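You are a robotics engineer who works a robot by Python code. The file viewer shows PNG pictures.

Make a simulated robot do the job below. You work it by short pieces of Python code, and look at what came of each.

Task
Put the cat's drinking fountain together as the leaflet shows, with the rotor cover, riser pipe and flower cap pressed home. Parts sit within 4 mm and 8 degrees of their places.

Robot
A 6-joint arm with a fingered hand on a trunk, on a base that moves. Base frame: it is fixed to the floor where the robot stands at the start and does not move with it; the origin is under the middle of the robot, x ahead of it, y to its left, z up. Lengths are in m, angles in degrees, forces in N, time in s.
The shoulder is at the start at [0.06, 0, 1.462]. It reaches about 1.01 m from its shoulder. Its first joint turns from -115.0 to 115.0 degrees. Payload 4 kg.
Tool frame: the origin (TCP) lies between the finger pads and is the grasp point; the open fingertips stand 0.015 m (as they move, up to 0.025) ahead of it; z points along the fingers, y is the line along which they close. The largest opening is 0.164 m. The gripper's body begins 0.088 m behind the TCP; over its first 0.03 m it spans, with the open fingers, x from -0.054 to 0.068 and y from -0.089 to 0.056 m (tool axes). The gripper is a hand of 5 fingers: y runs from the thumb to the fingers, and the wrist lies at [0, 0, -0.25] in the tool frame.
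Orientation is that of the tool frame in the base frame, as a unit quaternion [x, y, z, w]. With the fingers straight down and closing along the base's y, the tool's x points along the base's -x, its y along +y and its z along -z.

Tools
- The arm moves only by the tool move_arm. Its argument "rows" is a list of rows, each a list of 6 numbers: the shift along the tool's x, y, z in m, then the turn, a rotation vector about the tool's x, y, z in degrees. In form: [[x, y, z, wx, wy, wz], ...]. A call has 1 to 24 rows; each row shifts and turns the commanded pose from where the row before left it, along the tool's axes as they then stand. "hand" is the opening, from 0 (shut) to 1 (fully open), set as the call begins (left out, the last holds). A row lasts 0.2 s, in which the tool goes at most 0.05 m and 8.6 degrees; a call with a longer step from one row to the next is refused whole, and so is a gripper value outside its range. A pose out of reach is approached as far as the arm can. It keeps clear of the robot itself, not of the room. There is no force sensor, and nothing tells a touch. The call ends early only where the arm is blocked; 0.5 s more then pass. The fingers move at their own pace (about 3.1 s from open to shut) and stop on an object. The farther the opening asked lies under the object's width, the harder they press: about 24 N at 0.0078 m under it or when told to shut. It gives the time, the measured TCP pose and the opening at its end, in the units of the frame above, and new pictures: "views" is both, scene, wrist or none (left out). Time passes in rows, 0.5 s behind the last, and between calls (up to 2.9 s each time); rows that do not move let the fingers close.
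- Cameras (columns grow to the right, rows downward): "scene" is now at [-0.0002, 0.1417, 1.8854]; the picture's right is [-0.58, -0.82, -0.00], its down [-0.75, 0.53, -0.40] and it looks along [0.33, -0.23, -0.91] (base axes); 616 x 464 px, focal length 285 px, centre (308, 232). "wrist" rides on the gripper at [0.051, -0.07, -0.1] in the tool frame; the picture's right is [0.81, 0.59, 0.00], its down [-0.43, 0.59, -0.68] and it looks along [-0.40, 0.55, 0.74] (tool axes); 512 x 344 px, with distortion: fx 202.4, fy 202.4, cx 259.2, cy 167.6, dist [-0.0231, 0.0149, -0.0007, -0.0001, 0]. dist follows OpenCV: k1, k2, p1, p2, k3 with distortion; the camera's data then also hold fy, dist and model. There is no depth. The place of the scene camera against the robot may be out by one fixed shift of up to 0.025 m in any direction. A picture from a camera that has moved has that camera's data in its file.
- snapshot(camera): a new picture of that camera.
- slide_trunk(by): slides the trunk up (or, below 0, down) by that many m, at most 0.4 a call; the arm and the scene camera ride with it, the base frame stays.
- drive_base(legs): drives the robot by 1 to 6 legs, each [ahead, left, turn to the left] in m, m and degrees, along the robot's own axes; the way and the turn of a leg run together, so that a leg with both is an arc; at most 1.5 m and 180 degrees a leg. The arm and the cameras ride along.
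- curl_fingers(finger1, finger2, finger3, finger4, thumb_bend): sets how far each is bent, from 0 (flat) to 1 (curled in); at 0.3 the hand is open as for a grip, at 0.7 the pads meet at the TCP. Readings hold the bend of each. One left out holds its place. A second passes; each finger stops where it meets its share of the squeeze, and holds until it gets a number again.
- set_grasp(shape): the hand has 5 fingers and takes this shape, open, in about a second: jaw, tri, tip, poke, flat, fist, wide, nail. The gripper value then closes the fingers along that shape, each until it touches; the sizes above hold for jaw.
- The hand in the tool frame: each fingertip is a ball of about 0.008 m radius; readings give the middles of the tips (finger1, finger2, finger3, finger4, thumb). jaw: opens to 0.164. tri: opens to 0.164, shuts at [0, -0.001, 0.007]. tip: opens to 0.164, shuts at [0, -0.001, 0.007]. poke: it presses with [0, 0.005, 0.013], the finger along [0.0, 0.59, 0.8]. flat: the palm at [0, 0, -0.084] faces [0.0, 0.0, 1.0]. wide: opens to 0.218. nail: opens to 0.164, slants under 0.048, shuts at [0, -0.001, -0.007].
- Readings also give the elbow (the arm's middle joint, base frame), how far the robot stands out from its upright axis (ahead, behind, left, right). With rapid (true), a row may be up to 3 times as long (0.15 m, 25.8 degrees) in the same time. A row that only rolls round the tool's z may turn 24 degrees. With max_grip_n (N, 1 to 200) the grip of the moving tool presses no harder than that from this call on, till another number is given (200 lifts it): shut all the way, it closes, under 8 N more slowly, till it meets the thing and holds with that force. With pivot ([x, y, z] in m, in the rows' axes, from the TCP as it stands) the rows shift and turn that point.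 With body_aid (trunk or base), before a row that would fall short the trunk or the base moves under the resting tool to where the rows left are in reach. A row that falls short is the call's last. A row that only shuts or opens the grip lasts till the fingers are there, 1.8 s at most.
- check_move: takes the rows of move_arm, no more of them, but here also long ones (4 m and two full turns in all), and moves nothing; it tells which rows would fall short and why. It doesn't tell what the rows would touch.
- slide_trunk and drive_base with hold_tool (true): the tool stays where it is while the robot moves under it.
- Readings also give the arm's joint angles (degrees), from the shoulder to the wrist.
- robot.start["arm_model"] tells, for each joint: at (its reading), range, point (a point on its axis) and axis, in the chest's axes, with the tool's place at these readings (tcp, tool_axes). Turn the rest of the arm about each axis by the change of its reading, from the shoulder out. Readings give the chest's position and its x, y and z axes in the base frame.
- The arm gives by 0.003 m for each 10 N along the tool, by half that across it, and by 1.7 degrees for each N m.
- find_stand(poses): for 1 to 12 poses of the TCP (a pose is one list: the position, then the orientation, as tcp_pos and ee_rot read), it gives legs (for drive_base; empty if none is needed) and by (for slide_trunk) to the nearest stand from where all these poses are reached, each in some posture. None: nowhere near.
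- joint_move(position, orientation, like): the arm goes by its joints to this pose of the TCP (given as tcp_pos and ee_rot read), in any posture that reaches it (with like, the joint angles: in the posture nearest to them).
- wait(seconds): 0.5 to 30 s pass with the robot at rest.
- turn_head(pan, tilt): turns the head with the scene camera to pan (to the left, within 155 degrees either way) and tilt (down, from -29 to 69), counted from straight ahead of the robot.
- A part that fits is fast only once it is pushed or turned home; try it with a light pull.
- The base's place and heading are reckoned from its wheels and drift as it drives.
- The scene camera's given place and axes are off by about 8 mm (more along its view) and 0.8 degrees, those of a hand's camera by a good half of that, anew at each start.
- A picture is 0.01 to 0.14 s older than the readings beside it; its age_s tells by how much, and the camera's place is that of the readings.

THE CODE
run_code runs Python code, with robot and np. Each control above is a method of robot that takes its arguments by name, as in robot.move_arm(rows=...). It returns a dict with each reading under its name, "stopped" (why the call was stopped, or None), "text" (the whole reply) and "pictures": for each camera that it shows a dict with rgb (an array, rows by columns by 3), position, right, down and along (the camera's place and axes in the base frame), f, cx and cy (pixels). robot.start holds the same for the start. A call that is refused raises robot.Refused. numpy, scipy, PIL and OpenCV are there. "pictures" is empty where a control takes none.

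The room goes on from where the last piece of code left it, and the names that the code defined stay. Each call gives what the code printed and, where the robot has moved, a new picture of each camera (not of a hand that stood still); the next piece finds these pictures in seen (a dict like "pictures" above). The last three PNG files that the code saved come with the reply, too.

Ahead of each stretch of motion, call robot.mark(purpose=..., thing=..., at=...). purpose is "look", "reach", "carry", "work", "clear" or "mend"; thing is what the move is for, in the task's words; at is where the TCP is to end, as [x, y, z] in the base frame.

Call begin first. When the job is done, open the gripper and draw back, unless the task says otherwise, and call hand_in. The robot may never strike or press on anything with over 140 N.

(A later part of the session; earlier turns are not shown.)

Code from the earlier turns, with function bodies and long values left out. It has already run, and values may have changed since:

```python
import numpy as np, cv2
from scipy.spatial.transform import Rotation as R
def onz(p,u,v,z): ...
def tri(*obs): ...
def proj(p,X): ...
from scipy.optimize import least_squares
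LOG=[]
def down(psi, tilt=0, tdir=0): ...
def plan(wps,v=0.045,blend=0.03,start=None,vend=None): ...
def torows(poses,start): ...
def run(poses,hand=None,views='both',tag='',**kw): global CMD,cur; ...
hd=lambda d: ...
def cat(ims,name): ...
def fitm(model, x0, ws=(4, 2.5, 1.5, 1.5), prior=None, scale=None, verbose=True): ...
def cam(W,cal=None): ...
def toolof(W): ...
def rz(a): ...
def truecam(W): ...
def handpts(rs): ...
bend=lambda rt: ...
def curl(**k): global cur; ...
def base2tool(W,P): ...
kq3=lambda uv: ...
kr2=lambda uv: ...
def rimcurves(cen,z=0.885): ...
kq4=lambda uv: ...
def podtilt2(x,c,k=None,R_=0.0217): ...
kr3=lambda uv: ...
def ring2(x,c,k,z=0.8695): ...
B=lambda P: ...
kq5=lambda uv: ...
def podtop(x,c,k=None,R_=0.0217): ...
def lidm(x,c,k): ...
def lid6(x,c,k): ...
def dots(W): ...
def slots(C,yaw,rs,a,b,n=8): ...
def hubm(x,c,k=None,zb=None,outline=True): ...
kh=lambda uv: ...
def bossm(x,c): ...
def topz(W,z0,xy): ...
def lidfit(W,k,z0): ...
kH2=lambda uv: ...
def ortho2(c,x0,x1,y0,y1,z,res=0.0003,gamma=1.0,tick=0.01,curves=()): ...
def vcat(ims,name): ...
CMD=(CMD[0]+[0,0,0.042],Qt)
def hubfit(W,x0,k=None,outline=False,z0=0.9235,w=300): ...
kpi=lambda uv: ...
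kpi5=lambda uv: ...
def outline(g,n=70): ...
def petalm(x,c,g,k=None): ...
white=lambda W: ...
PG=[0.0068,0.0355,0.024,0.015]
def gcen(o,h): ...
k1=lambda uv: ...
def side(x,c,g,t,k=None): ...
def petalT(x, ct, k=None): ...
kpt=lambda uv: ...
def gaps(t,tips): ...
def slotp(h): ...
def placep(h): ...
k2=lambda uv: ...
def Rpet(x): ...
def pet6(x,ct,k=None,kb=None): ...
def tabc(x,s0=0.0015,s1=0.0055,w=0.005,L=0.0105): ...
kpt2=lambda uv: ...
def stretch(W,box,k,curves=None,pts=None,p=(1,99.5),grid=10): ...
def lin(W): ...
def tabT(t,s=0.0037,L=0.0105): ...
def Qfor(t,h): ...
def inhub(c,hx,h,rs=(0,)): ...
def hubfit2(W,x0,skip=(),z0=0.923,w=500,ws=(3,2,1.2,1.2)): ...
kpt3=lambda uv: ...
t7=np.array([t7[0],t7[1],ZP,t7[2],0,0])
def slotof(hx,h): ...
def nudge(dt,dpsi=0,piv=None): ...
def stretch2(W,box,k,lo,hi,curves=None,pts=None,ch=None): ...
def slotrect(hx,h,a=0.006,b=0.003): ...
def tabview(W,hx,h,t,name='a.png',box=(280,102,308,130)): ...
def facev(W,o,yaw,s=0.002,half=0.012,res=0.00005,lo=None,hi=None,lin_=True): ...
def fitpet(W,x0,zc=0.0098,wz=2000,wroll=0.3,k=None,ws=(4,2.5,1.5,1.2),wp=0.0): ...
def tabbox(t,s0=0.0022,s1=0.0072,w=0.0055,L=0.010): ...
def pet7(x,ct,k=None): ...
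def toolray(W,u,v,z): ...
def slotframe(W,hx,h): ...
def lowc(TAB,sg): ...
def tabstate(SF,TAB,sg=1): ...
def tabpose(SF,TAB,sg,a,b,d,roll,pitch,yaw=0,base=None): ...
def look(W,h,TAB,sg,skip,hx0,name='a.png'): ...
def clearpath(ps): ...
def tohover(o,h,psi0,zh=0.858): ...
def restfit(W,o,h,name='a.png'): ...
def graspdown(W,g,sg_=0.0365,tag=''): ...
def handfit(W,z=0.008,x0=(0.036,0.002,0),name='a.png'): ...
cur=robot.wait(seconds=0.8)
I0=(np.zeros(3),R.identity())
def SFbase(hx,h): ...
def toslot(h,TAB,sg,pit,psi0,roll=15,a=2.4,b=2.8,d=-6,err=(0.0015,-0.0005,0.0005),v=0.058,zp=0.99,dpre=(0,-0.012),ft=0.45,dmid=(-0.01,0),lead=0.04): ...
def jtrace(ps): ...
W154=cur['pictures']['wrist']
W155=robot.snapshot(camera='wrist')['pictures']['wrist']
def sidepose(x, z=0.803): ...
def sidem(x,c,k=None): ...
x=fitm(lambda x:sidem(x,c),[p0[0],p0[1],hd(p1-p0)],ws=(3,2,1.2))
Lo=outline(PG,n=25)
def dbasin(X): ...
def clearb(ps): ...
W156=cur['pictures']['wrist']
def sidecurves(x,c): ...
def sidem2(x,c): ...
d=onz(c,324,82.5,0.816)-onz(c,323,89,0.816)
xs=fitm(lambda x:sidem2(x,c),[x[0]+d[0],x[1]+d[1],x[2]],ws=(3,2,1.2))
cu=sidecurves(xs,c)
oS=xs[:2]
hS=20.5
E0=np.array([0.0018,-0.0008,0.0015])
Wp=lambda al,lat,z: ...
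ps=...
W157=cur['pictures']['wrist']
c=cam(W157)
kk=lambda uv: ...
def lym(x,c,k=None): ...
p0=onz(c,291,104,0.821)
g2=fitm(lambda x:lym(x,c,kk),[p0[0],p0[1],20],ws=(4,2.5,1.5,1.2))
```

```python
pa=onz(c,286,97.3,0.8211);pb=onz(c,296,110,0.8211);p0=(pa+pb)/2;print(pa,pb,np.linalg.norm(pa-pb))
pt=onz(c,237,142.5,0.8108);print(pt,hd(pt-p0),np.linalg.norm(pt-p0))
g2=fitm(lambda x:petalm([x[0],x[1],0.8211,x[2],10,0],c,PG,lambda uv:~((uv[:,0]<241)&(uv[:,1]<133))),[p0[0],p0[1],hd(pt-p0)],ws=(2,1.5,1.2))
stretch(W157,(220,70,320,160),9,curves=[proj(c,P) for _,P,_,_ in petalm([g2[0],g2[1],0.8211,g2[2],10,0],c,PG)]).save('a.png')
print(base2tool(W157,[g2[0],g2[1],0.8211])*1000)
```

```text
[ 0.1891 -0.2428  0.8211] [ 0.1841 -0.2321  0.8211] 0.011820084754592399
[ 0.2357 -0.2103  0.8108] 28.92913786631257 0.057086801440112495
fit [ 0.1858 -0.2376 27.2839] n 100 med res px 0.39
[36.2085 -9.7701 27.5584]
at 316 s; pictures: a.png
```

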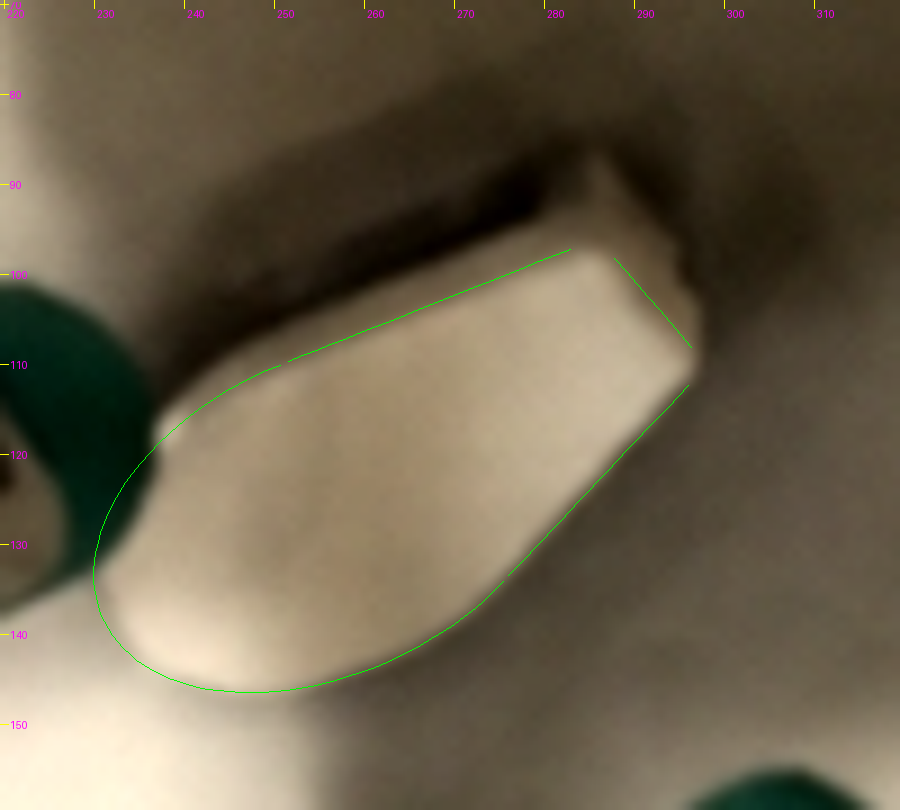

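```python
tgt=np.r_[g2[0],g2[1],0.8203]+rz(g2[2]).apply([0.0352,-0.0015,0])-[0.0022,-0.001,0]
p=CMD[0];Q=down(g2[2])
ps=[(np.r_[p[:2]+f1*(tgt-p)[:2],p[2]+f2*(tgt-p)[2]],down(hS+f1*(g2[2]-hS))) for f1,f2 in((0.7,0.25),(1,0.6),(1,0.9),(1,1))]
robot.mark(purpose='mend',thing='petal 2',at=tgt.tolist())
run(ps,views='wrist',tag='fallen down')
W158=cur['pictures']['wrist'];c=cam(W158)
g2b=fitm(lambda x:petalm([x[0],x[1],0.8211,x[2],10,0],c,PG),g2,ws=(2,1.5,1.2))
stretch(W158,(215,100,325,190),9,curves=[proj(c,P) for _,P,_,_ in petalm([g2b[0],g2b[1],0.8211,g2b[2],10,0],c,PG)]).save('a.png')
print(base2tool(W158,[g2b[0],g2b[1],0.8211])*1000,toolof(W158)[0])
```

```text
t 317.4 tcp [ 0.2167 -0.2241  0.822 ] err mm [ 1.1 -2.3  1.7] rot err [0.1 0.  0. ] w 0.0978 j [40.0, 82.2, 0.0, 124.9, 0.2, -27.0, -157.4] chest z 1.4386 stopped None
fit [ 0.1853 -0.2362 26.1436] n 113 med res px 0.23
[34.274   1.8773  0.3675] [ 0.2167 -0.2223  0.8214]
at 317 s; pictures: scene, wrist, a.png
```

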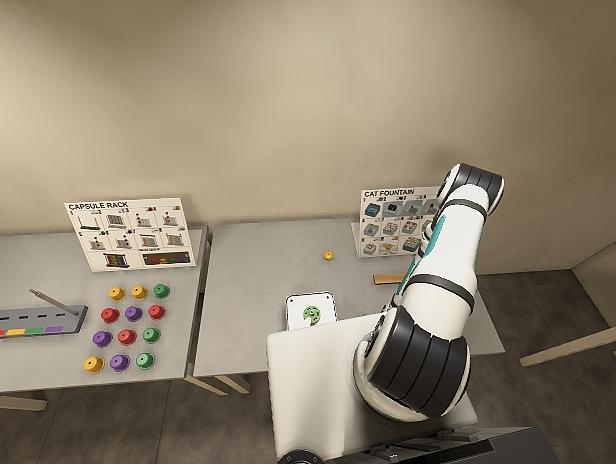

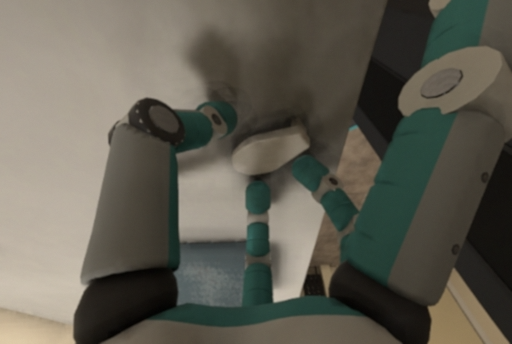

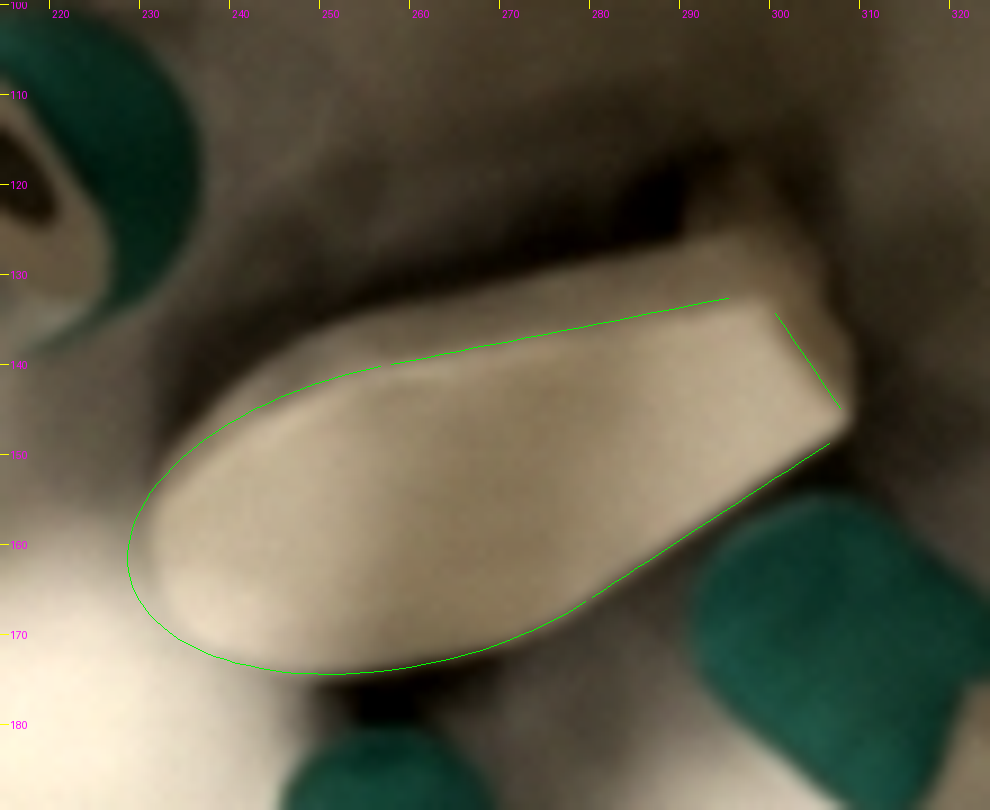

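```python
c7=cam(W157);c8=cam(W158)
k7=lambda uv:~((uv[:,0]<241)&(uv[:,1]<133))
for pit in(10,12):
    x=fitm(lambda x:petalm([x[0],x[1],x[2],x[3],pit,0],c8,PG),[g2b[0],g2b[1],0.8211,g2b[2]],ws=(3,2,1.2))
x=fitm(lambda x:petalm([x[0],x[1],x[2],x[3],x[4],0],c8,PG)+petalm([x[0],x[1],x[2],x[3],x[4],0],c7,PG,k7),[g2b[0],g2b[1],0.8211,g2b[2],10],ws=(3,2,1.2))
print(tri((c7,296,110),(c8,308.8,147.3)),tri((c7,286,97.3),(c8,299.3,132.5)))
print(tri((cam(W156),306.5,67.5),(cam(W155),207.5,182.3)))
```

```text
fit [ 0.185  -0.2344  0.8185 26.7917] n 116 med res px 0.19
fit [ 0.1857 -0.2364  0.821  29.068 ] n 118 med res px 0.15
fit [ 0.1868 -0.2397  0.8252 30.6218 14.2213] n 216 med res px 0.25
(array([ 0.1844, -0.237 ,  0.83  ]), [0.0002, 0.0002]) (array([ 0.189 , -0.2451,  0.826 ]), [0.0002, 0.0002])
(array([ 0.1805, -0.2189,  0.814 ]), [0.0019, 0.0019])
at 317 s; pictures: none, as the robot has not moved
```

```python
curl(finger2=bend(0.017),finger3=bend(0.017),thumb_bend=bend(0.012))
cur=robot.wait(seconds=0.7);print(cur['time'],cur['bend'],np.round(np.array(cur['fingertips'])*1000,1),cur['tcp_pos'])
W159=robot.snapshot(camera='wrist')['pictures']['wrist']
cat([stretch(w,(210,95,330,200),5) for w in (W158,W159)],'b.png')
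```

```text
t 318.6 bend [0.0, 0.61, 0.6, 0.3, 0.67] tips r [117.8  25.6  26.   90.7  19.7] z [-10.4   9.2   8.2   7.1   8.6]
319.3 [0.0, 0.6, 0.6, 0.3, 0.68] [[112.1 -36.1 -10.4]
 [ 14.7  23.    9. ]
 [-14.9  22.5   9.5]
 [-86.1 -28.5   7.1]
 [  0.2 -15.5   8.1]] [0.2167, -0.2241, 0.8222]
at 319 s; pictures: scene, wrist, b.png
```

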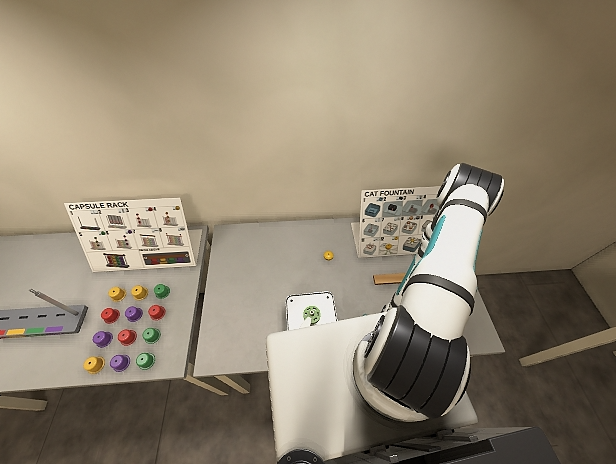

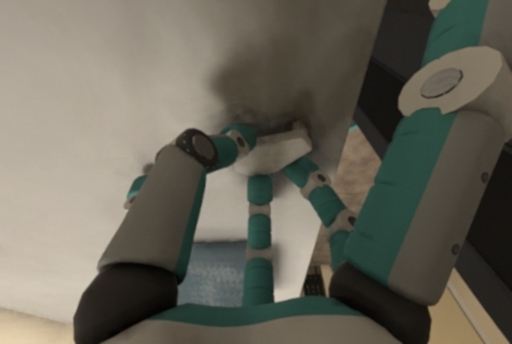

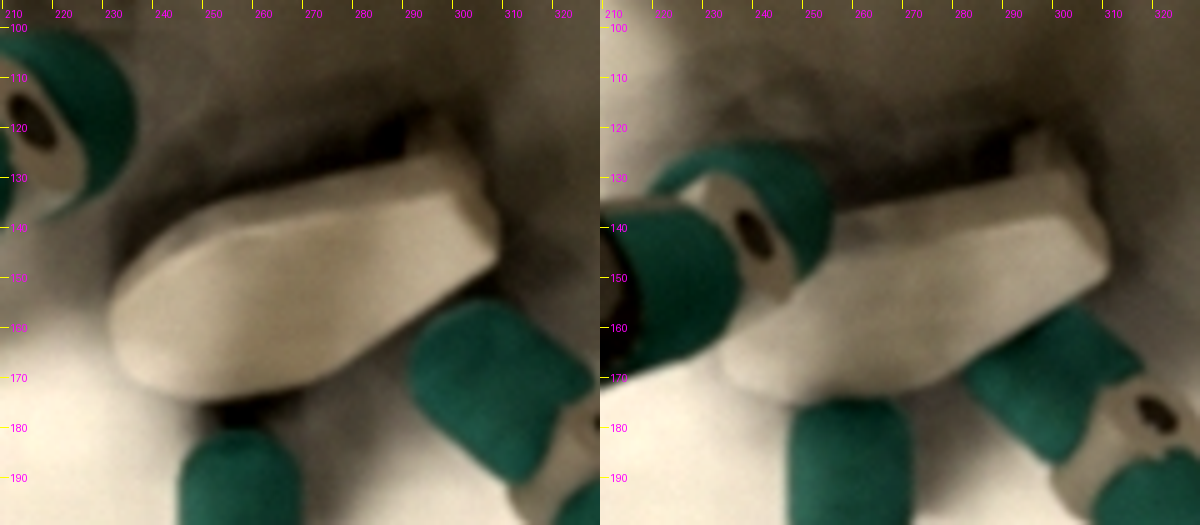

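```python
def pet8(x,ct,k=None):
    Rr=Rpet(x);o=np.array(x[:3]);L=outline(PG)
    near=L[2] if (Rr.apply([0,-1,0])@(ct['position']-o))>0 else L[0]
    return [(ct,o+Rr.apply(P),None,k) for P in L]+[(ct,o+Rr.apply(near[5:]-[0,0,0.008]),None,k)]
def tabbox(t,s0=0.0027,s1=0.0077,w=0.0055,L=0.009):
    Rr=Rpet(t);o=np.array(t[:3]);z0=-0.008;z1=z0-L
    return [o+Rr.apply(np.array(q)) for q in([[s0,-w,z0],[s0,-w,z1],[s1,-w,z1],[s1,-w,z0]],[[s0,-w,z1],[s0,w,z1],[s0,w,z0]])]
def show(W,t,name=None,box=(222,105,322,190),k=7):
    ct=truecam(W);im=stretch(W,box,k,curves=[proj(ct,P) for _,P,_,_ in pet8(t,ct)]+[proj(ct,P) for P in tabbox(t)])
    if name: im.save(name)
    return im
ct=truecam(W158)
ta=fitm(lambda x:pet8(x,ct),[0.0343,0.002,0.0004,-1,11,0],ws=(2.5,1.5,1.2),prior=lambda x:np.array([(x[2]-0.0006)*1500,x[5]*0.5]))
k9=lambda uv:~((uv[:,0]<259)&(uv[:,1]<164))
tb=fitm(lambda x:pet8(x,ct,k9),ta+[0.0005,0.003,-0.0005,0,0,10],ws=(3,2,1.2),prior=lambda x:np.array([(x[2]-ta[2])*700,(x[4]-ta[4])*0.4]))
cat([show(W158,ta),show(W159,tb)],'a.png')
```

```text
fit [ 0.0332  0.0044  0.0042  0.2496 10.1988 -1.6502] n 135 med res px 0.14
fit [ 0.033   0.0051  0.0052  0.3956  9.6051 -1.4559] n 107 med res px 0.12
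at 319 s; pictures: a.png
```

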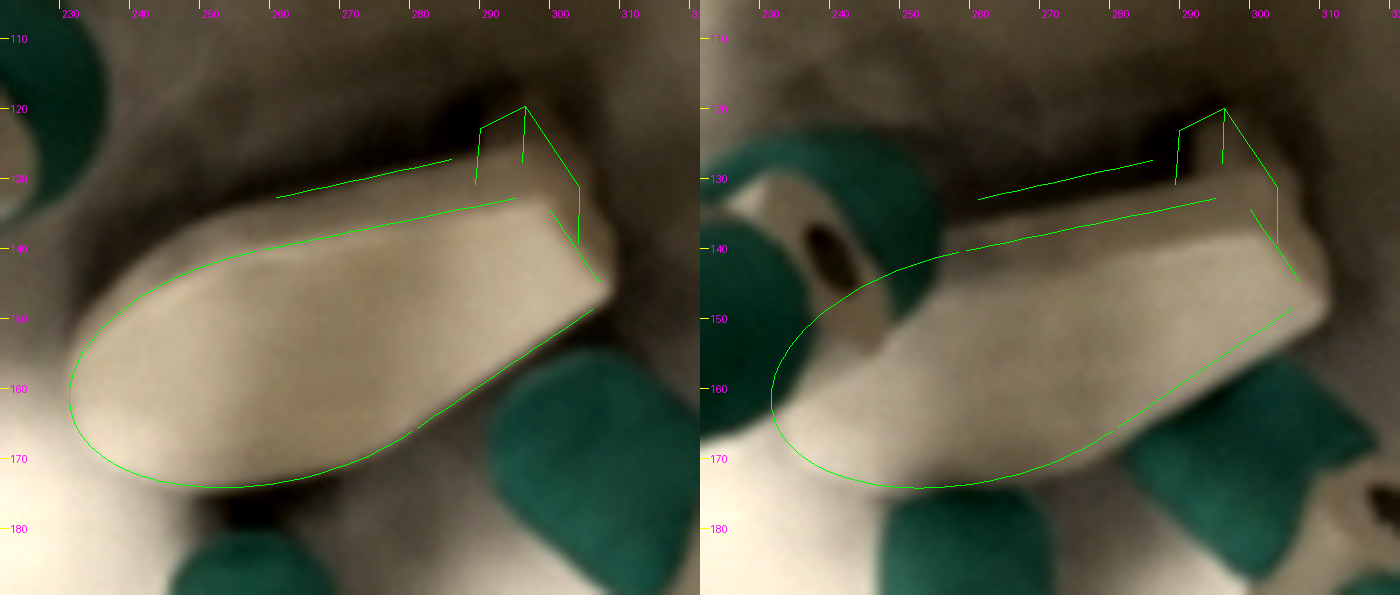

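```python
OUT=np.vstack([np.linspace([0,PG[0],0],Lo[1][0],40),outline(PG,200)[1],np.linspace(Lo[1][-1],[0,-PG[0],0],40)])
def gaps3(t,tips):
    q=Rpet(t).inv().apply(np.array(tips)[[1,2,4]]-t[:3]);out=[]
    for a in q:
        dxy=np.linalg.norm(OUT[:,:2]-a[:2],axis=1).min();dz=max(a[2],0,-0.008-a[2]);out.append(np.hypot(dxy,dz))
    return np.array(out)*1000,q[:,2]*1000
print('petal1',gaps3(t7,LOG[120][1]['fingertips']))
def ptsfit(W,obs,x0,tips,wg=0.5):
    ct=truecam(W)
    def res(x):
        r=[(proj(ct,x[:3]+Rpet(x).apply(np.array(P)/1000))[0]-uv) for P,uv in obs]
        g=gaps3(x,tips)[0]
        return np.r_[np.concatenate(r),wg*(g-g.mean())]
    o=least_squares(res,x0,x_scale=[1e-3]*3+[1]*3);print(np.round(o.x*[1e3,1e3,1e3,1,1,1],1),np.round(o.fun,1));return o.x
sgn=np.sign(Rpet(ta).apply([0,1,0])[1])
obs=[((0,-6.8*sgn,0),(300.5,137.7)),((0,6.8*sgn,0),(311.5,149.8)),((7.7,-5.5*sgn,-17),(292.3,122)),((2.7,-5.5*sgn,-17),(299,119.5)),((59.5,0,0),(236.5,171)),((26.7,-13.95*sgn,0),(262,145))]
tips=cur['fingertips']
tb0=ptsfit(W159,obs,ta,tips)
def heldfit(W,x0,tips,k,wg=1.0,ws=(2,1.5,1.2),pr=None):
    ct=truecam(W)
    def prior(x):
        g=gaps3(x,tips)[0];return np.r_[wg*(g-g.mean()),pr(x) if pr else []]
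    t=fitm(lambda x:pet8(x,ct,k),x0,ws=ws,prior=prior,verbose=False);print(np.round(t*[1e3,1e3,1e3,1,1,1],1),np.round(gaps3(t,tips),1).tolist());return t
tb=heldfit(W159,tb0,tips,k9,wg=3)
tb2=heldfit(W159,tb0,tips,k9,wg=0.01)
cat([show(W159,tb),show(W159,tb2)],'a.png')
```

```text
petal1 (array([6.6009, 5.7289, 5.9009]), array([ 2.2,  1.9, -1.1]))
[34.4  5.9  1.1 -1.3 11.8  7.7] [ 1.8 -0.9  0.8 -0.6 -0.4  1.3 -0.5  0.8  0.6 -1.1 -2.4  0.5 -0.3  0.1
  0.2]
[34.4  5.  -0.1 -2.2 11.9  7.1] [[5.5, 5.4, 5.6], [-2.5, 2.9, -3.7]]
[33.8  7.   2.6 -0.4 10.4  6. ] [[4.2, 4.8, 7.1], [-1.1, 3.7, -1.6]]
at 319 s; pictures: a.png
```

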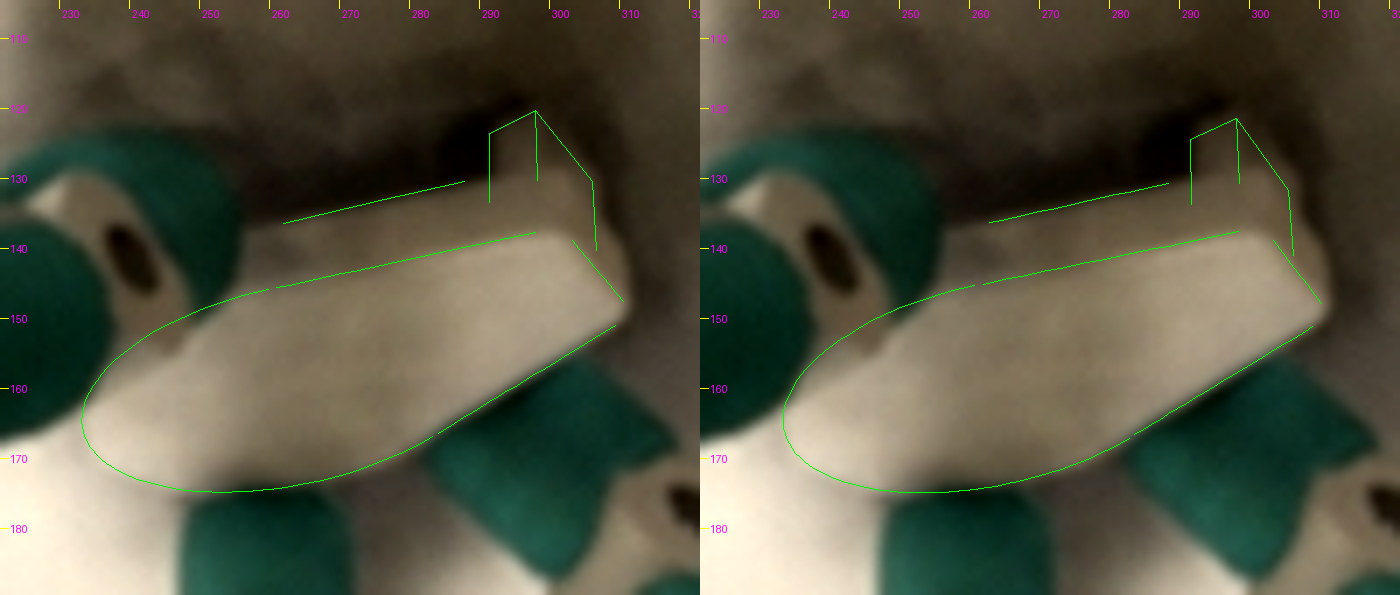

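```python
def mkTAB(W,t,uv=None):
    Rt=rz(t[3])*R.from_euler('yx',[t[4],t[5]],degrees=True)
    L=np.array(t[:3])+Rt.apply([-0.0077,-0.0055,0.017])
    if uv is not None: L2=toolray(W,uv[0],uv[1],L[2]);print('L model',np.round(L*1e3,1),'seen',np.round(L2*1e3,1));L=0.5*(L+L2)
    return L,Rt
TAB=mkTAB(W159,tb,(292.3,122.7))
HX=np.array([0.3203,-0.0058,0.9235,-36.7])
def carry(h,TAB,sg,pit,wps0,roll=14,a=2.4,b=2.8,d=-6,err=(0.0015,-0.001,0.001),v=0.058,zp=0.968,dpre=(0.008,-0.008),dpsi=6,ft=0.45):
    pf,Qf=tabpose(SFbase(HX,h),TAB,sg,a,b,d,roll,pit,base=I0);pf=pf-err
    psi1=slotof(HX,h)[1];tilt=(down(psi1).inv()*Qf).as_rotvec()
    wps=wps0+[(np.r_[pf[:2]+dpre,zp],down(psi1+dpsi)*R.from_rotvec(ft*tilt)),(pf+[0,0,0.005],Qf),(pf,Qf)]
    return plan(wps,v=v,blend=0.012,vend=0.006)
sg=-1;p=CMD[0]
ps=[(p+[0,0,0.003],CMD[1])]
ps+=carry(-154.4,TAB,sg,7,[(p+[0.004,0,0.025],CMD[1]),(np.array([0.275,-0.2,0.90]),down(5)),(np.array([0.295,-0.14,0.962]),down(-70))],zp=0.962)
print(len(ps),clearpath(ps),clearb(ps),ps[-1][0]);print(jtrace(ps))
print(robot.check_move(rows=torows(ps[:24],CMD))['text'])
SFb=SFbase(HX,-154.4)
ins=[tabpose(SFb,TAB,sg,*q,base=I0) for q in ((1.8,2.4,0,14,7),(0.4,0.1,4.5,14,7),(0.5,0.8,5.2,10,6),(0.5,0.6,6.3,5,4),(0.5,0.5,8,1.5,3),(0.5,0.4,9.5,0,3))]
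print(jtrace(ps+ins)[-7:])
```

```text
L model [30.1 -2.6 17.4] seen [30.9 -2.8 17.4]
24 (215, 13) [49, 47, 42, 43, 43, 38, 36, 35, 37, 41, 48, 53, 53, 53, 53, 52, 52, 52, 52, 51, 48, 45, 42, 38] [ 0.2722 -0.0213  0.9507]
[[126, 0, -28, -158], [129, 0, -27, -155], [131, 0, -24, -139], [133, 0, -20, -124], [134, 0, -20, -112], [136, 0, -19, -100], [137, 0, -19, -88], [138, 0, -18, -77], [139, 0, -18, -65], [140, 0, -17, -53], [140, 0, -16, -41], [141, 0, -16, -29], [142, 0, -16, -17], [142, 0, -15, -4], [142, 0, -15, 10], [142, -1, -14, 24], [142, -3, -14, 38], [141, -5, -14, 53], [141, -8, -13, 68], [141, -10, -13, 82], [140, -18, -12, 94], [140, -26, -11, 104], [139, -31, -11, 110], [139, -31, -11, 110]]
every row is in reach
fingertips at the last pose, as now bent (base frame): [[0.365, 0.053, 0.955], [0.295, -0.037, 0.937], [0.267, -0.048, 0.941], [0.183, -0.029, 0.955], [0.267, -0.008, 0.945]]
[[139, -31, -11, 110], [138, -31, -11, 109], [137, -29, -12, 107], [137, -12, -10, 95], [136, 18, -8, 71], [135, 43, -8, 50], [135, 50, -9, 46]]
at 319 s; pictures: scene, wrist
```

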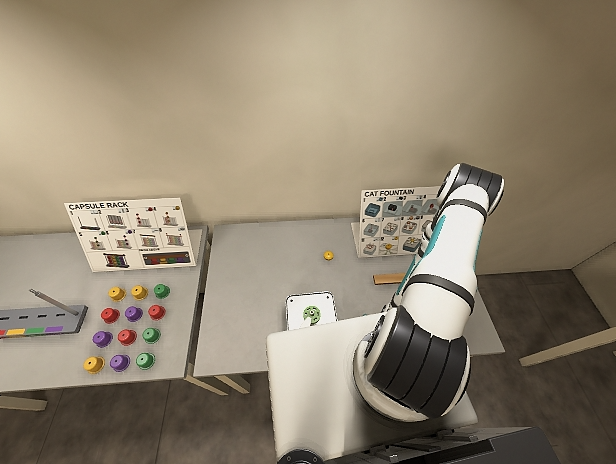

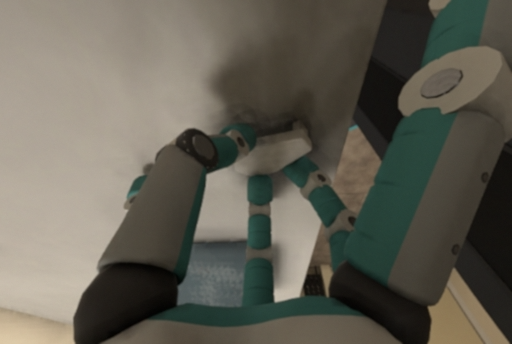

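```python
robot.mark(purpose='carry',thing='petal 2',at=ps[-1][0].tolist())
run(ps,views='both',tag='petal2 over slot',rapid=True)
W160=cur['pictures']['wrist'];print(np.round(np.array(cur['fingertips'])*1000,1))
hx,SF=look(W160,-154.4,TAB,sg,[-214.4,-154.4],HX)
cat([show(W159,tb),show(W160,tb)],'b.png')
```

```text
t 325.1 tcp [ 0.2728 -0.0226  0.9511] err mm [ 0.6 -1.3  0.4] rot err [-0.1  0.1  0.2] w 0.1004 j [-11.5, 57.0, 0.0, 138.2, -32.4, -10.5, 110.8] chest z 1.44 stopped None
[[112.1 -36.1 -10.4]
 [ 15.9  24.5   9.9]
 [-13.8  22.2   9.9]
 [-86.1 -28.5   7.1]
 [  0.2 -13.    8.2]]
fit [  0.3203  -0.0052   0.9234 -36.682 ] n 85 med res px 0.11
hub [  0.3203  -0.0052   0.9234 -36.682 ] state {'a': 1.55, 'b': 2.63, 'd': -4.7, 'pitch': 6.85, 'roll': 13.98, 'yaw': -0.24}
at 325 s; pictures: scene, wrist, a.png, b.png
```

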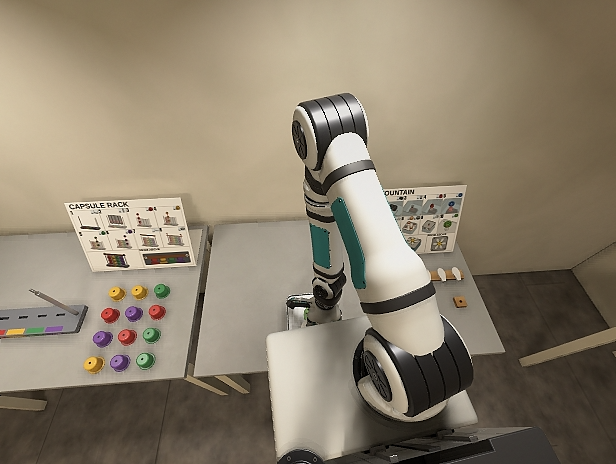

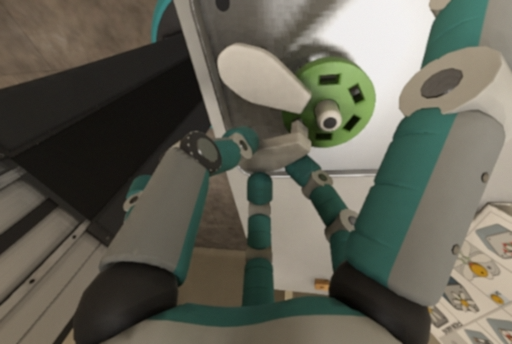

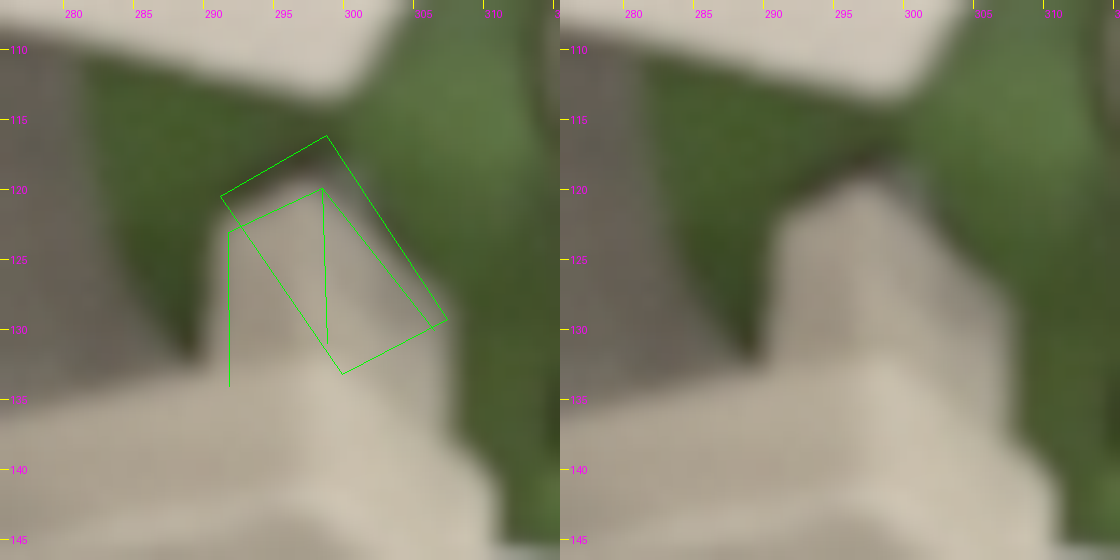

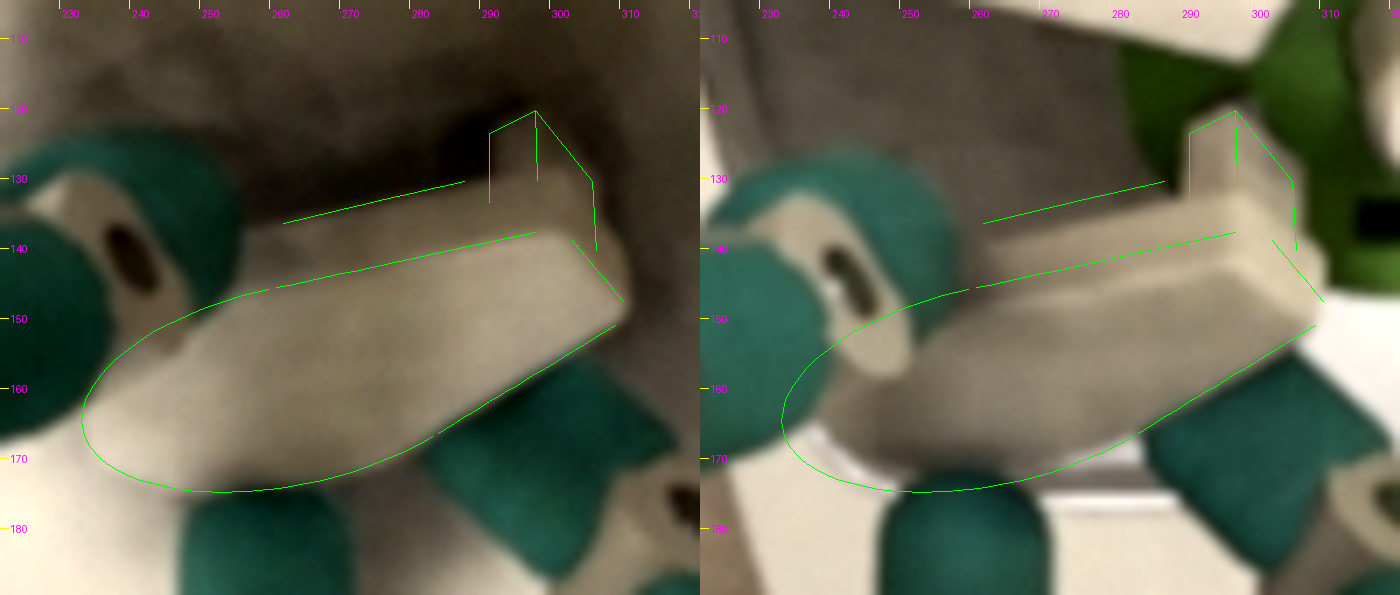

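```python
tips=cur['fingertips']
obs=[((0,-6.8*sgn,0),(297,142.3)),((0,6.8*sgn,0),(310.5,151)),((0,-6.8*sgn,-8),(298.5,132.3)),((0,6.8*sgn,-8),(311.3,141)),((7.7,-5.5*sgn,-17),(291,122)),((2.7,-5.5*sgn,-17),(297.5,118.5)),((2.7,5.5*sgn,-17),(308,128)),((59.5,0,0),(239,167.5)),((26.7,-13.95*sgn,0),(263,149.5)),((26.7,-13.95*sgn,-8),(263,139))]
tc0=ptsfit(W160,obs,tb,tips)
k10=lambda uv:~((uv[:,0]<262)&(uv[:,1]<164))
tc=heldfit(W160,tc0,tips,k10,wg=2)
tc2=heldfit(W160,tc0,tips,k10,wg=0.01)
cat([show(W160,tc0),show(W160,tc)],'a.png')
W161=robot.snapshot(camera='wrist')['pictures']['wrist']
cat([stretch(w,(222,105,322,190),7) for w in(W160,W161)],'b.png')
```

```text
[32.8  6.4 -0.4 -8.2 20.3 14.3] [ 2.8 -0.5  1.  -0.2  1.4 -1.8  0.  -1.   0.1  1.7  0.   2.5 -1.4  0.9
  2.4 -0.7 -3.9 -0.4 -2.8 -0.4 -0.9  1.3 -0.4]
[31.5  5.5 -1.6 -9.  20.9 10.1] [[5.7, 8.0, 6.3], [-1.4, 7.8, -2.8]]
[30.5  8.7  2.6 -6.4 19.3  8.6] [[3.6, 10.3, 9.2], [0.6, 9.4, 0.4]]
at 325 s; pictures: a.png, b.png
```

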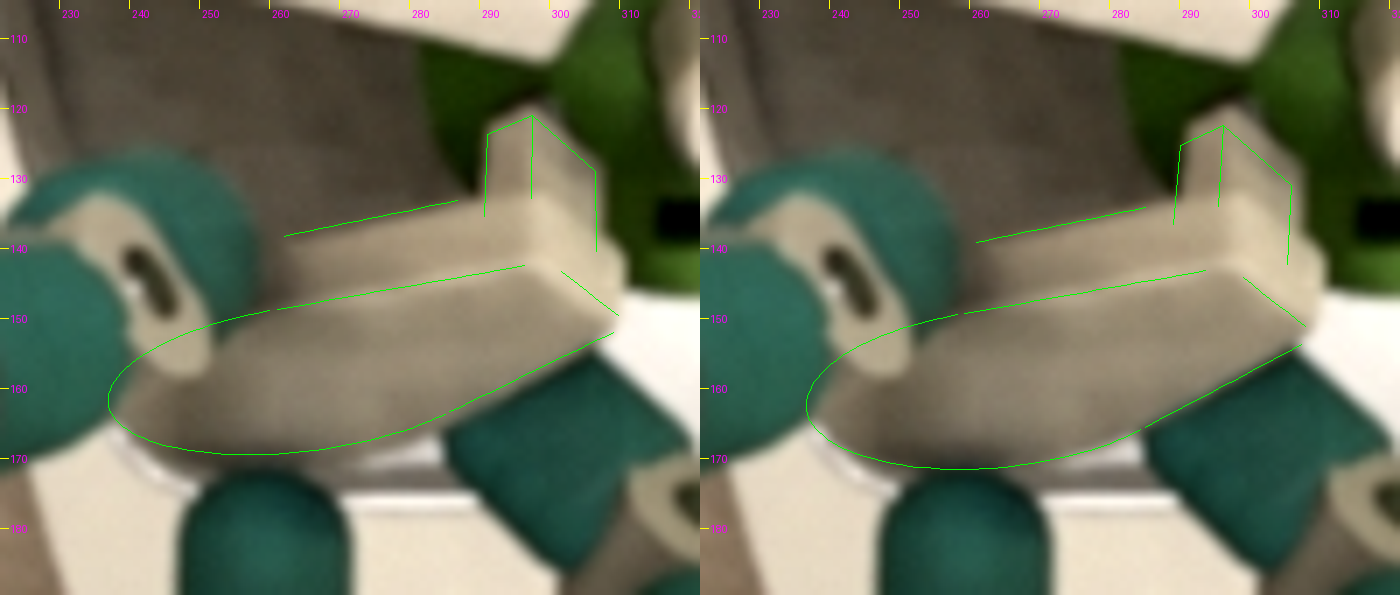

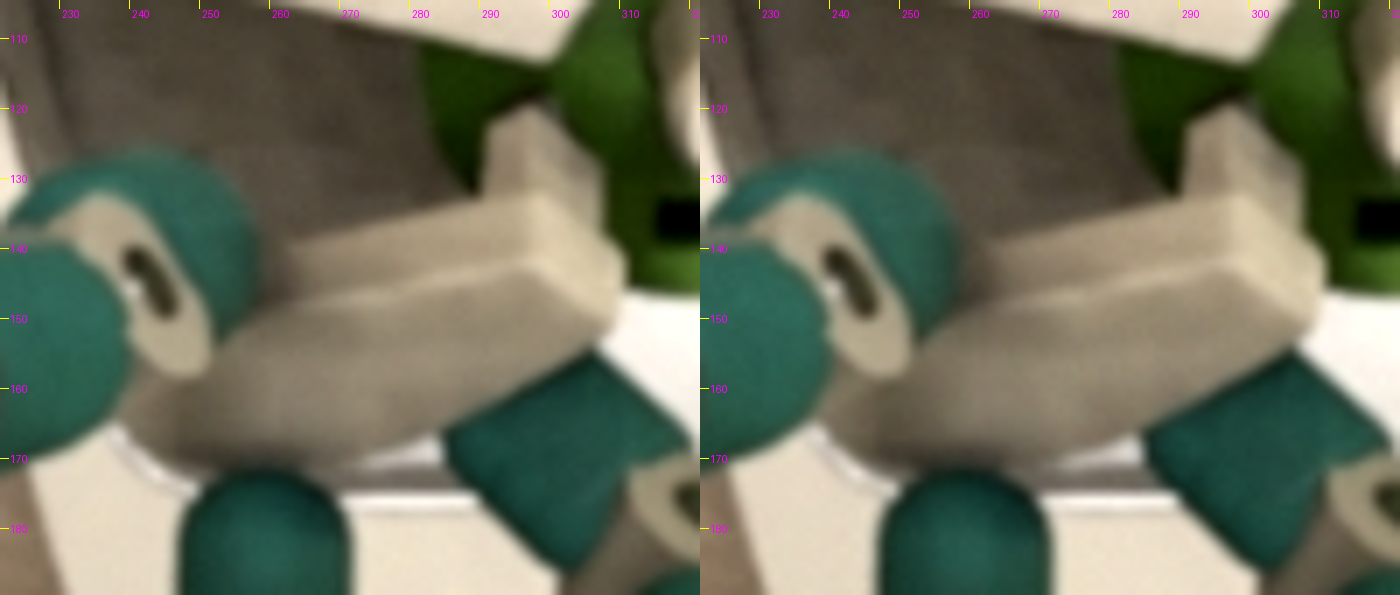

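```python
Wm=dict(W160);Wm['rgb']=((W160['rgb'].astype(float)+W161['rgb'])/2).astype(np.uint8);Wm.pop('_f',None)
def seg(a,b,n=7): 
    t=np.linspace(0.2,0.8,n)[:,None];return (np.array(a)*(1-t)+np.array(b)*t)/1000
def pet9(x,ct,k=None,tab=(2.5,7.5,5.5,10),sel=None):
    s0,s1,w,TL=tab;Rr=Rpet(x);o=np.array(x[:3]);z0=-8;z1=-8-TL;w0=PG[0]*1000;n=-sgn
    E=[seg((s1,n*w,z0),(s1,n*w,z1)),seg((s1,n*w,z1),(s0,n*w,z1),4),seg((s0,n*w,z1),(s0,-n*w,z1)),seg((s0,-n*w,z1),(s0,-n*w,z0-1)),seg((0,-n*w0,-8),(0,-n*w0,0),5),seg((0,n*w0,0),(0,-n*w0,0))]
    out=[(ct,o+Rr.apply(P),None,None) for i,P in enumerate(E) if sel is None or i in sel]
    L=outline(PG);near,far=(L[2],L[0]) if n<0 else (L[0],L[2])
    out+=[(ct,o+Rr.apply(P),None,k) for P in(near,far,L[1][::2],near[6:]-[0,0,0.008])]
    return out
ct=truecam(Wm)
ims=[]
for wg in(1.5,):
  for TL in(9,10,11):
    def prior(x):
        g=gaps3(x,tips)[0];return np.r_[wg*(g[0]-g[2]),0.3*(g[1]-6.5)]
    x0=tc0+[0.0005,-0.0005,0,0,-1,0]
    t=fitm(lambda x:pet9(x,ct,k10,tab=(2.5,7.5,5.5,TL)),x0,ws=(2.5,2,1.5,1.2),prior=prior,verbose=True);print(TL,np.round(t*[1e3,1e3,1e3,1,1,1],1),np.round(gaps3(t,tips),1).tolist())
    ims.append(stretch(Wm,(270,112,318,166),9,curves=[proj(ct,P) for _,P,_,_ in pet9(t,ct,tab=(2.5,7.5,5.5,TL))]))
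    if TL==10: td=t
cat(ims,'a.png')
stretch(Wm,(228,110,318,180),12,curves=[proj(ct,P) for _,P,_,_ in pet9(td,ct)]).save('b.png')
```

```text
fit [  0.0333   0.0034  -0.0045 -12.847   22.0449  13.0297] n 109 med res px 0.22
9 [ 33.3   3.4  -4.5 -12.8  22.   13. ] [[6.1, 7.4, 5.0], [-1.4, 7.4, -5.6]]
fit [  0.0324   0.0044  -0.0032 -10.8626  21.8911  11.0379] n 109 med res px 0.31
10 [ 32.4   4.4  -3.2 -10.9  21.9  11. ] [[5.9, 7.8, 5.7], [-1.6, 7.8, -4.0]]
fit [ 0.032   0.005  -0.0027 -9.4976 21.6631 10.4438] n 110 med res px 0.26
11 [32.   5.  -2.7 -9.5 21.7 10.4] [[5.8, 7.9, 5.8], [-1.6, 7.8, -3.3]]
at 325 s; pictures: a.png, b.png
```

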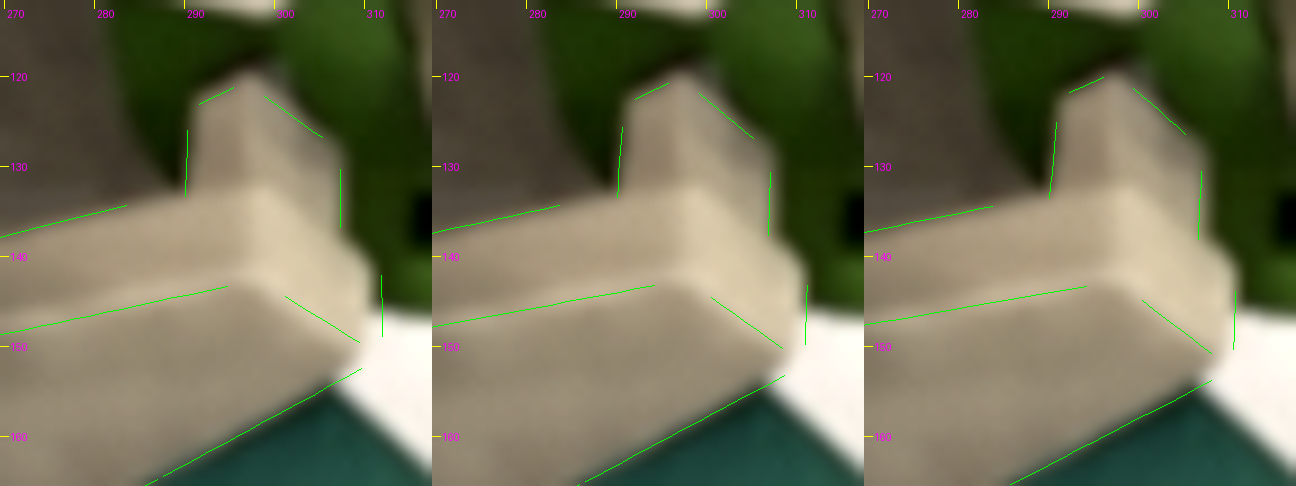

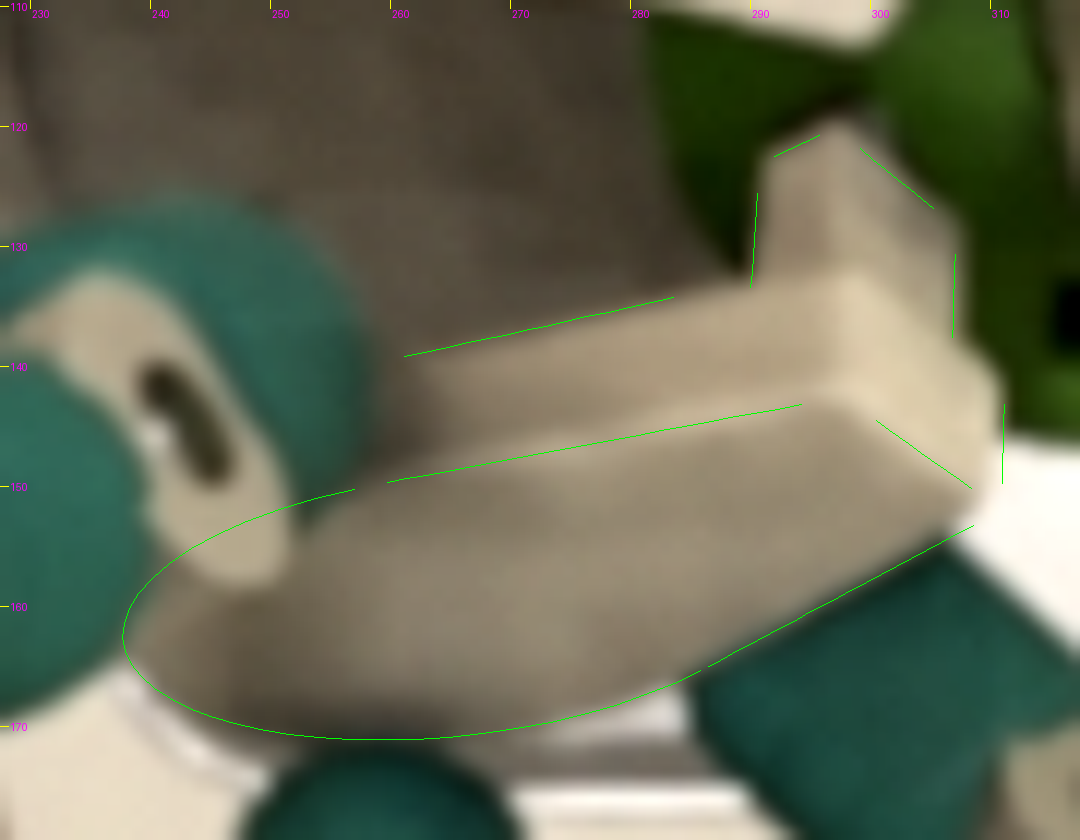

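```python
te=np.array([0.0322,0.0047,-0.003,-9.5,21.5,11.0])
def mkTAB(W,t,uv=None,TL=0.0103):
    Rt=rz(t[3])*R.from_euler('yx',[t[4],t[5]],degrees=True)
    L=np.array(t[:3])+Rt.apply([-0.0075,-0.0055,0.008+TL])
    if uv is not None: L2=toolray(W,uv[0],uv[1],L[2]);print('L model',np.round(L*1e3,1),'seen',np.round(L2*1e3,1));L=0.25*L+0.75*L2
    return L,Rt
TAB=mkTAB(W160,te,(291.1,122.0))
print(tabstate(SF,TAB,-1),tabstate(SF,TAB,1))
def flowerclear(ps,heads):
    P,Rr=handpts([0.118,0.028,0.027,0.09,0.014]);out=[]
    for p,Q in ps:
        X=p+Q.apply(P);r=np.linalg.norm(X[:,:2]-HX[:2],axis=1)
        dl=(X[:,2]-0.893-Rr).min();dp=(np.hypot(np.maximum(r-0.007,0),np.maximum(X[:,2]-0.941,0))-Rr).min();dh=(np.hypot(np.maximum(r-0.03,0),np.maximum(X[:,2]-0.9235,0))-Rr).min();dq=1
        for h in heads:
            q=rz(-slotof(HX,h)[1]).apply(X-[HX[0],HX[1],0])-[0.015,0,0]
            for a,rr in zip(q,Rr):
                w=np.interp(a[0],OUT[:140,0],OUT[:140,1],left=-1,right=-1);dxy=0 if abs(a[1])<w else np.linalg.norm(OUT[:,:2]-a[:2],axis=1).min()
                dq=min(dq,np.hypot(dxy,max(a[2]-0.9325,0,0.92-a[2]))-rr)
        out.append([int(1000*v) for v in(dl,dp,dh,dq)])
    return out
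s0=tabstate(SF,TAB,1)
for sg_ in(1,):
    path=[tabpose(SF,TAB,sg_,s0['a']+(2.2-s0['a'])*f,s0['b']+(3-s0['b'])*f,min(s0['d'],-9)*(1-f)-4.5*f,s0['roll']+(13-s0['roll'])*min(1,f*1.25),s0['pitch']+(7-s0['pitch'])*max(0,f*1.6-0.6),yaw=s0['yaw']*(1-f)) for f in np.linspace(0,1,8)[1:]]
    ins=[tabpose(SF,TAB,sg_,*q) for q in ((1.8,2.4,0,13,7),(0.4,0.1,4.5,13,7),(0.5,0.8,5.2,9,6),(0.5,0.6,6.3,5,5),(0.5,0.5,8,1.5,4),(0.5,0.4,10.3,0,3))]
    print(jtrace(path+ins));print(flowerclear(path+ins,[-214.4]))
    print(robot.check_move(rows=torows(path+ins,CMD))['text'])
```

```text
L model [30.4 -4.3 15.4] seen [30.9 -4.8 15.4]
{'a': 3.37, 'b': 4.72, 'd': -6.05, 'pitch': 17.34, 'roll': 18.46, 'yaw': -7.41} {'a': 2.03, 'b': -3.06, 'd': -9.53, 'pitch': 17.34, 'roll': -18.46, 'yaw': -7.41}
[[140, -4, -13, 91], [140, 16, -15, 78], [139, 38, -15, 65], [136, 67, -15, 42], [133, 95, -17, 21], [130, 112, -20, 7], [129, 122, -21, -3], [128, 122, -21, -3], [128, 121, -21, -2], [128, 123, -18, -8], [129, 126, -15, -16], [129, 132, -14, -26], [128, 138, -14, -34]]
[[41, 24, 13, 14], [41, 24, 14, 12], [39, 24, 16, 10], [38, 24, 18, 7], [31, 24, 19, 4], [26, 24, 19, 2], [22, 23, 18, 2], [17, 22, 16, -1], [13, 20, 12, -5], [12, 20, 10, -3], [11, 20, 8, -2], [9, 20, 6, -1], [6, 19, 4, -2]]
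every row is in reach
fingertips at the last pose, as now bent (base frame): [[0.371, 0.046, 0.907], [0.294, -0.037, 0.929], [0.266, -0.042, 0.938], [0.184, -0.011, 0.949], [0.269, -0.006, 0.927]]
at 325 s; pictures: scene, wrist
```

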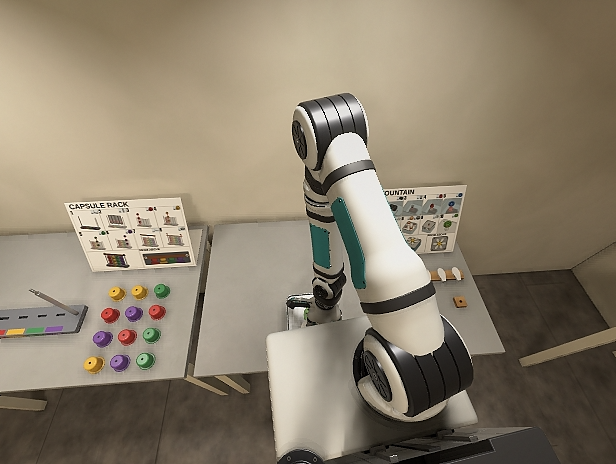

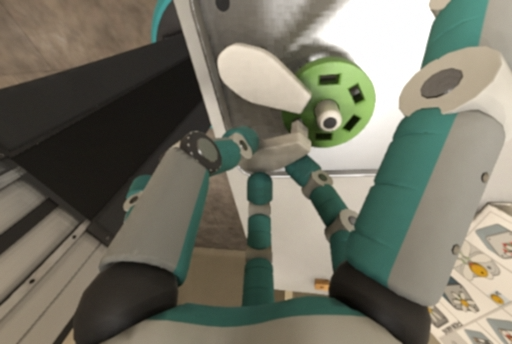

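```python
def petclear(p,Q,h,rs,droop=5):
    P,Rr=handpts(rs);X=p+Q.apply(P);q=rz(-slotof(HX,h)[1]).apply(X-[HX[0],HX[1],0])-[0.015,0,0];ds=[]
    for a,rr in zip(q,Rr):
        w=np.interp(a[0],OUT[:140,0],OUT[:140,1],left=-1,right=-1);dd=np.linalg.norm(OUT[:,:2]-a[:2],axis=1);dxy=0 if abs(a[1])<w else dd.min();s=a[0] if dxy==0 else OUT[dd.argmin(),0]
        zt=0.9315-(s-0.0145)*np.tan(np.radians(droop))
        ds.append(np.hypot(dxy,max(a[2]-zt,0,zt-0.008-a[2]))-rr)
    i=int(np.argmin(ds));return round(ds[i]*1000,1),np.round(P[i]*1000).tolist(),round(Rr[i]*1000,1)
rs=[0.118,0.028,0.027,0.09,0.014]
for q in ((0.4,0.1,4.5,13,7),(0.4,0.1,3.8,10,7),(0.5,0.4,10.3,0,3),(0.5,0.4,10.3,-2,4)):
    pq=tabpose(SF,TAB,1,*q);print(q,petclear(*pq,-214.4,rs),petclear(*pq,-214.4,[0.118,0.034,0.034,0.09,0.026]))
c=cam(W160);c4=cam(W154)
def p1m(x,c,k=None): return petalm(x,c,PG,k)
o=np.r_[HX[:2],0.933]+rz(-216.7).apply([0.015,0,0])
x=fitm(lambda x:p1m(x,c)+p1m(x,c4),[*o,-216.7,5,0],ws=(4,2.5,1.5,1.2));print(np.round(x,4),'r',np.linalg.norm(x[:2]-HX[:2]))
cat([stretch(W160,(210,30,330,130),5,curves=[proj(c,P) for _,P,_,_ in p1m(x,c)]),stretch(W154,(205,20,325,120),5,curves=[proj(c4,P) for _,P,_,_ in p1m(x,c4)])],'a.png')
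```

```text
(0.4, 0.1, 4.5, 13, 7) (np.float64(-2.6), [-0.0, -27.0, -7.0], np.float64(8.7)) (np.float64(-8.1), [-0.0, -37.0, -5.0], np.float64(8.6))
(0.4, 0.1, 3.8, 10, 7) (np.float64(-0.4), [-0.0, -25.0, -5.0], np.float64(8.6)) (np.float64(-6.2), [-0.0, -34.0, -2.0], np.float64(8.5))
(0.5, 0.4, 10.3, 0, 3) (np.float64(-0.5), [-0.0, -25.0, -5.0], np.float64(8.6)) (np.float64(-5.4), [-0.0, -32.0, -0.0], np.float64(8.4))
(0.5, 0.4, 10.3, -2, 4) (np.float64(0.4), [-0.0, -25.0, -5.0], np.float64(8.6)) (np.float64(-4.6), [-0.0, -32.0, -0.0], np.float64(8.4))
fit [   0.3079    0.0035    0.93   -218.8982    2.0072    2.1322] n 233 med res px 0.28
[   0.3079    0.0035    0.93   -218.8982    2.0072    2.1322] r 0.015543737530220125
at 325 s; pictures: a.png
```

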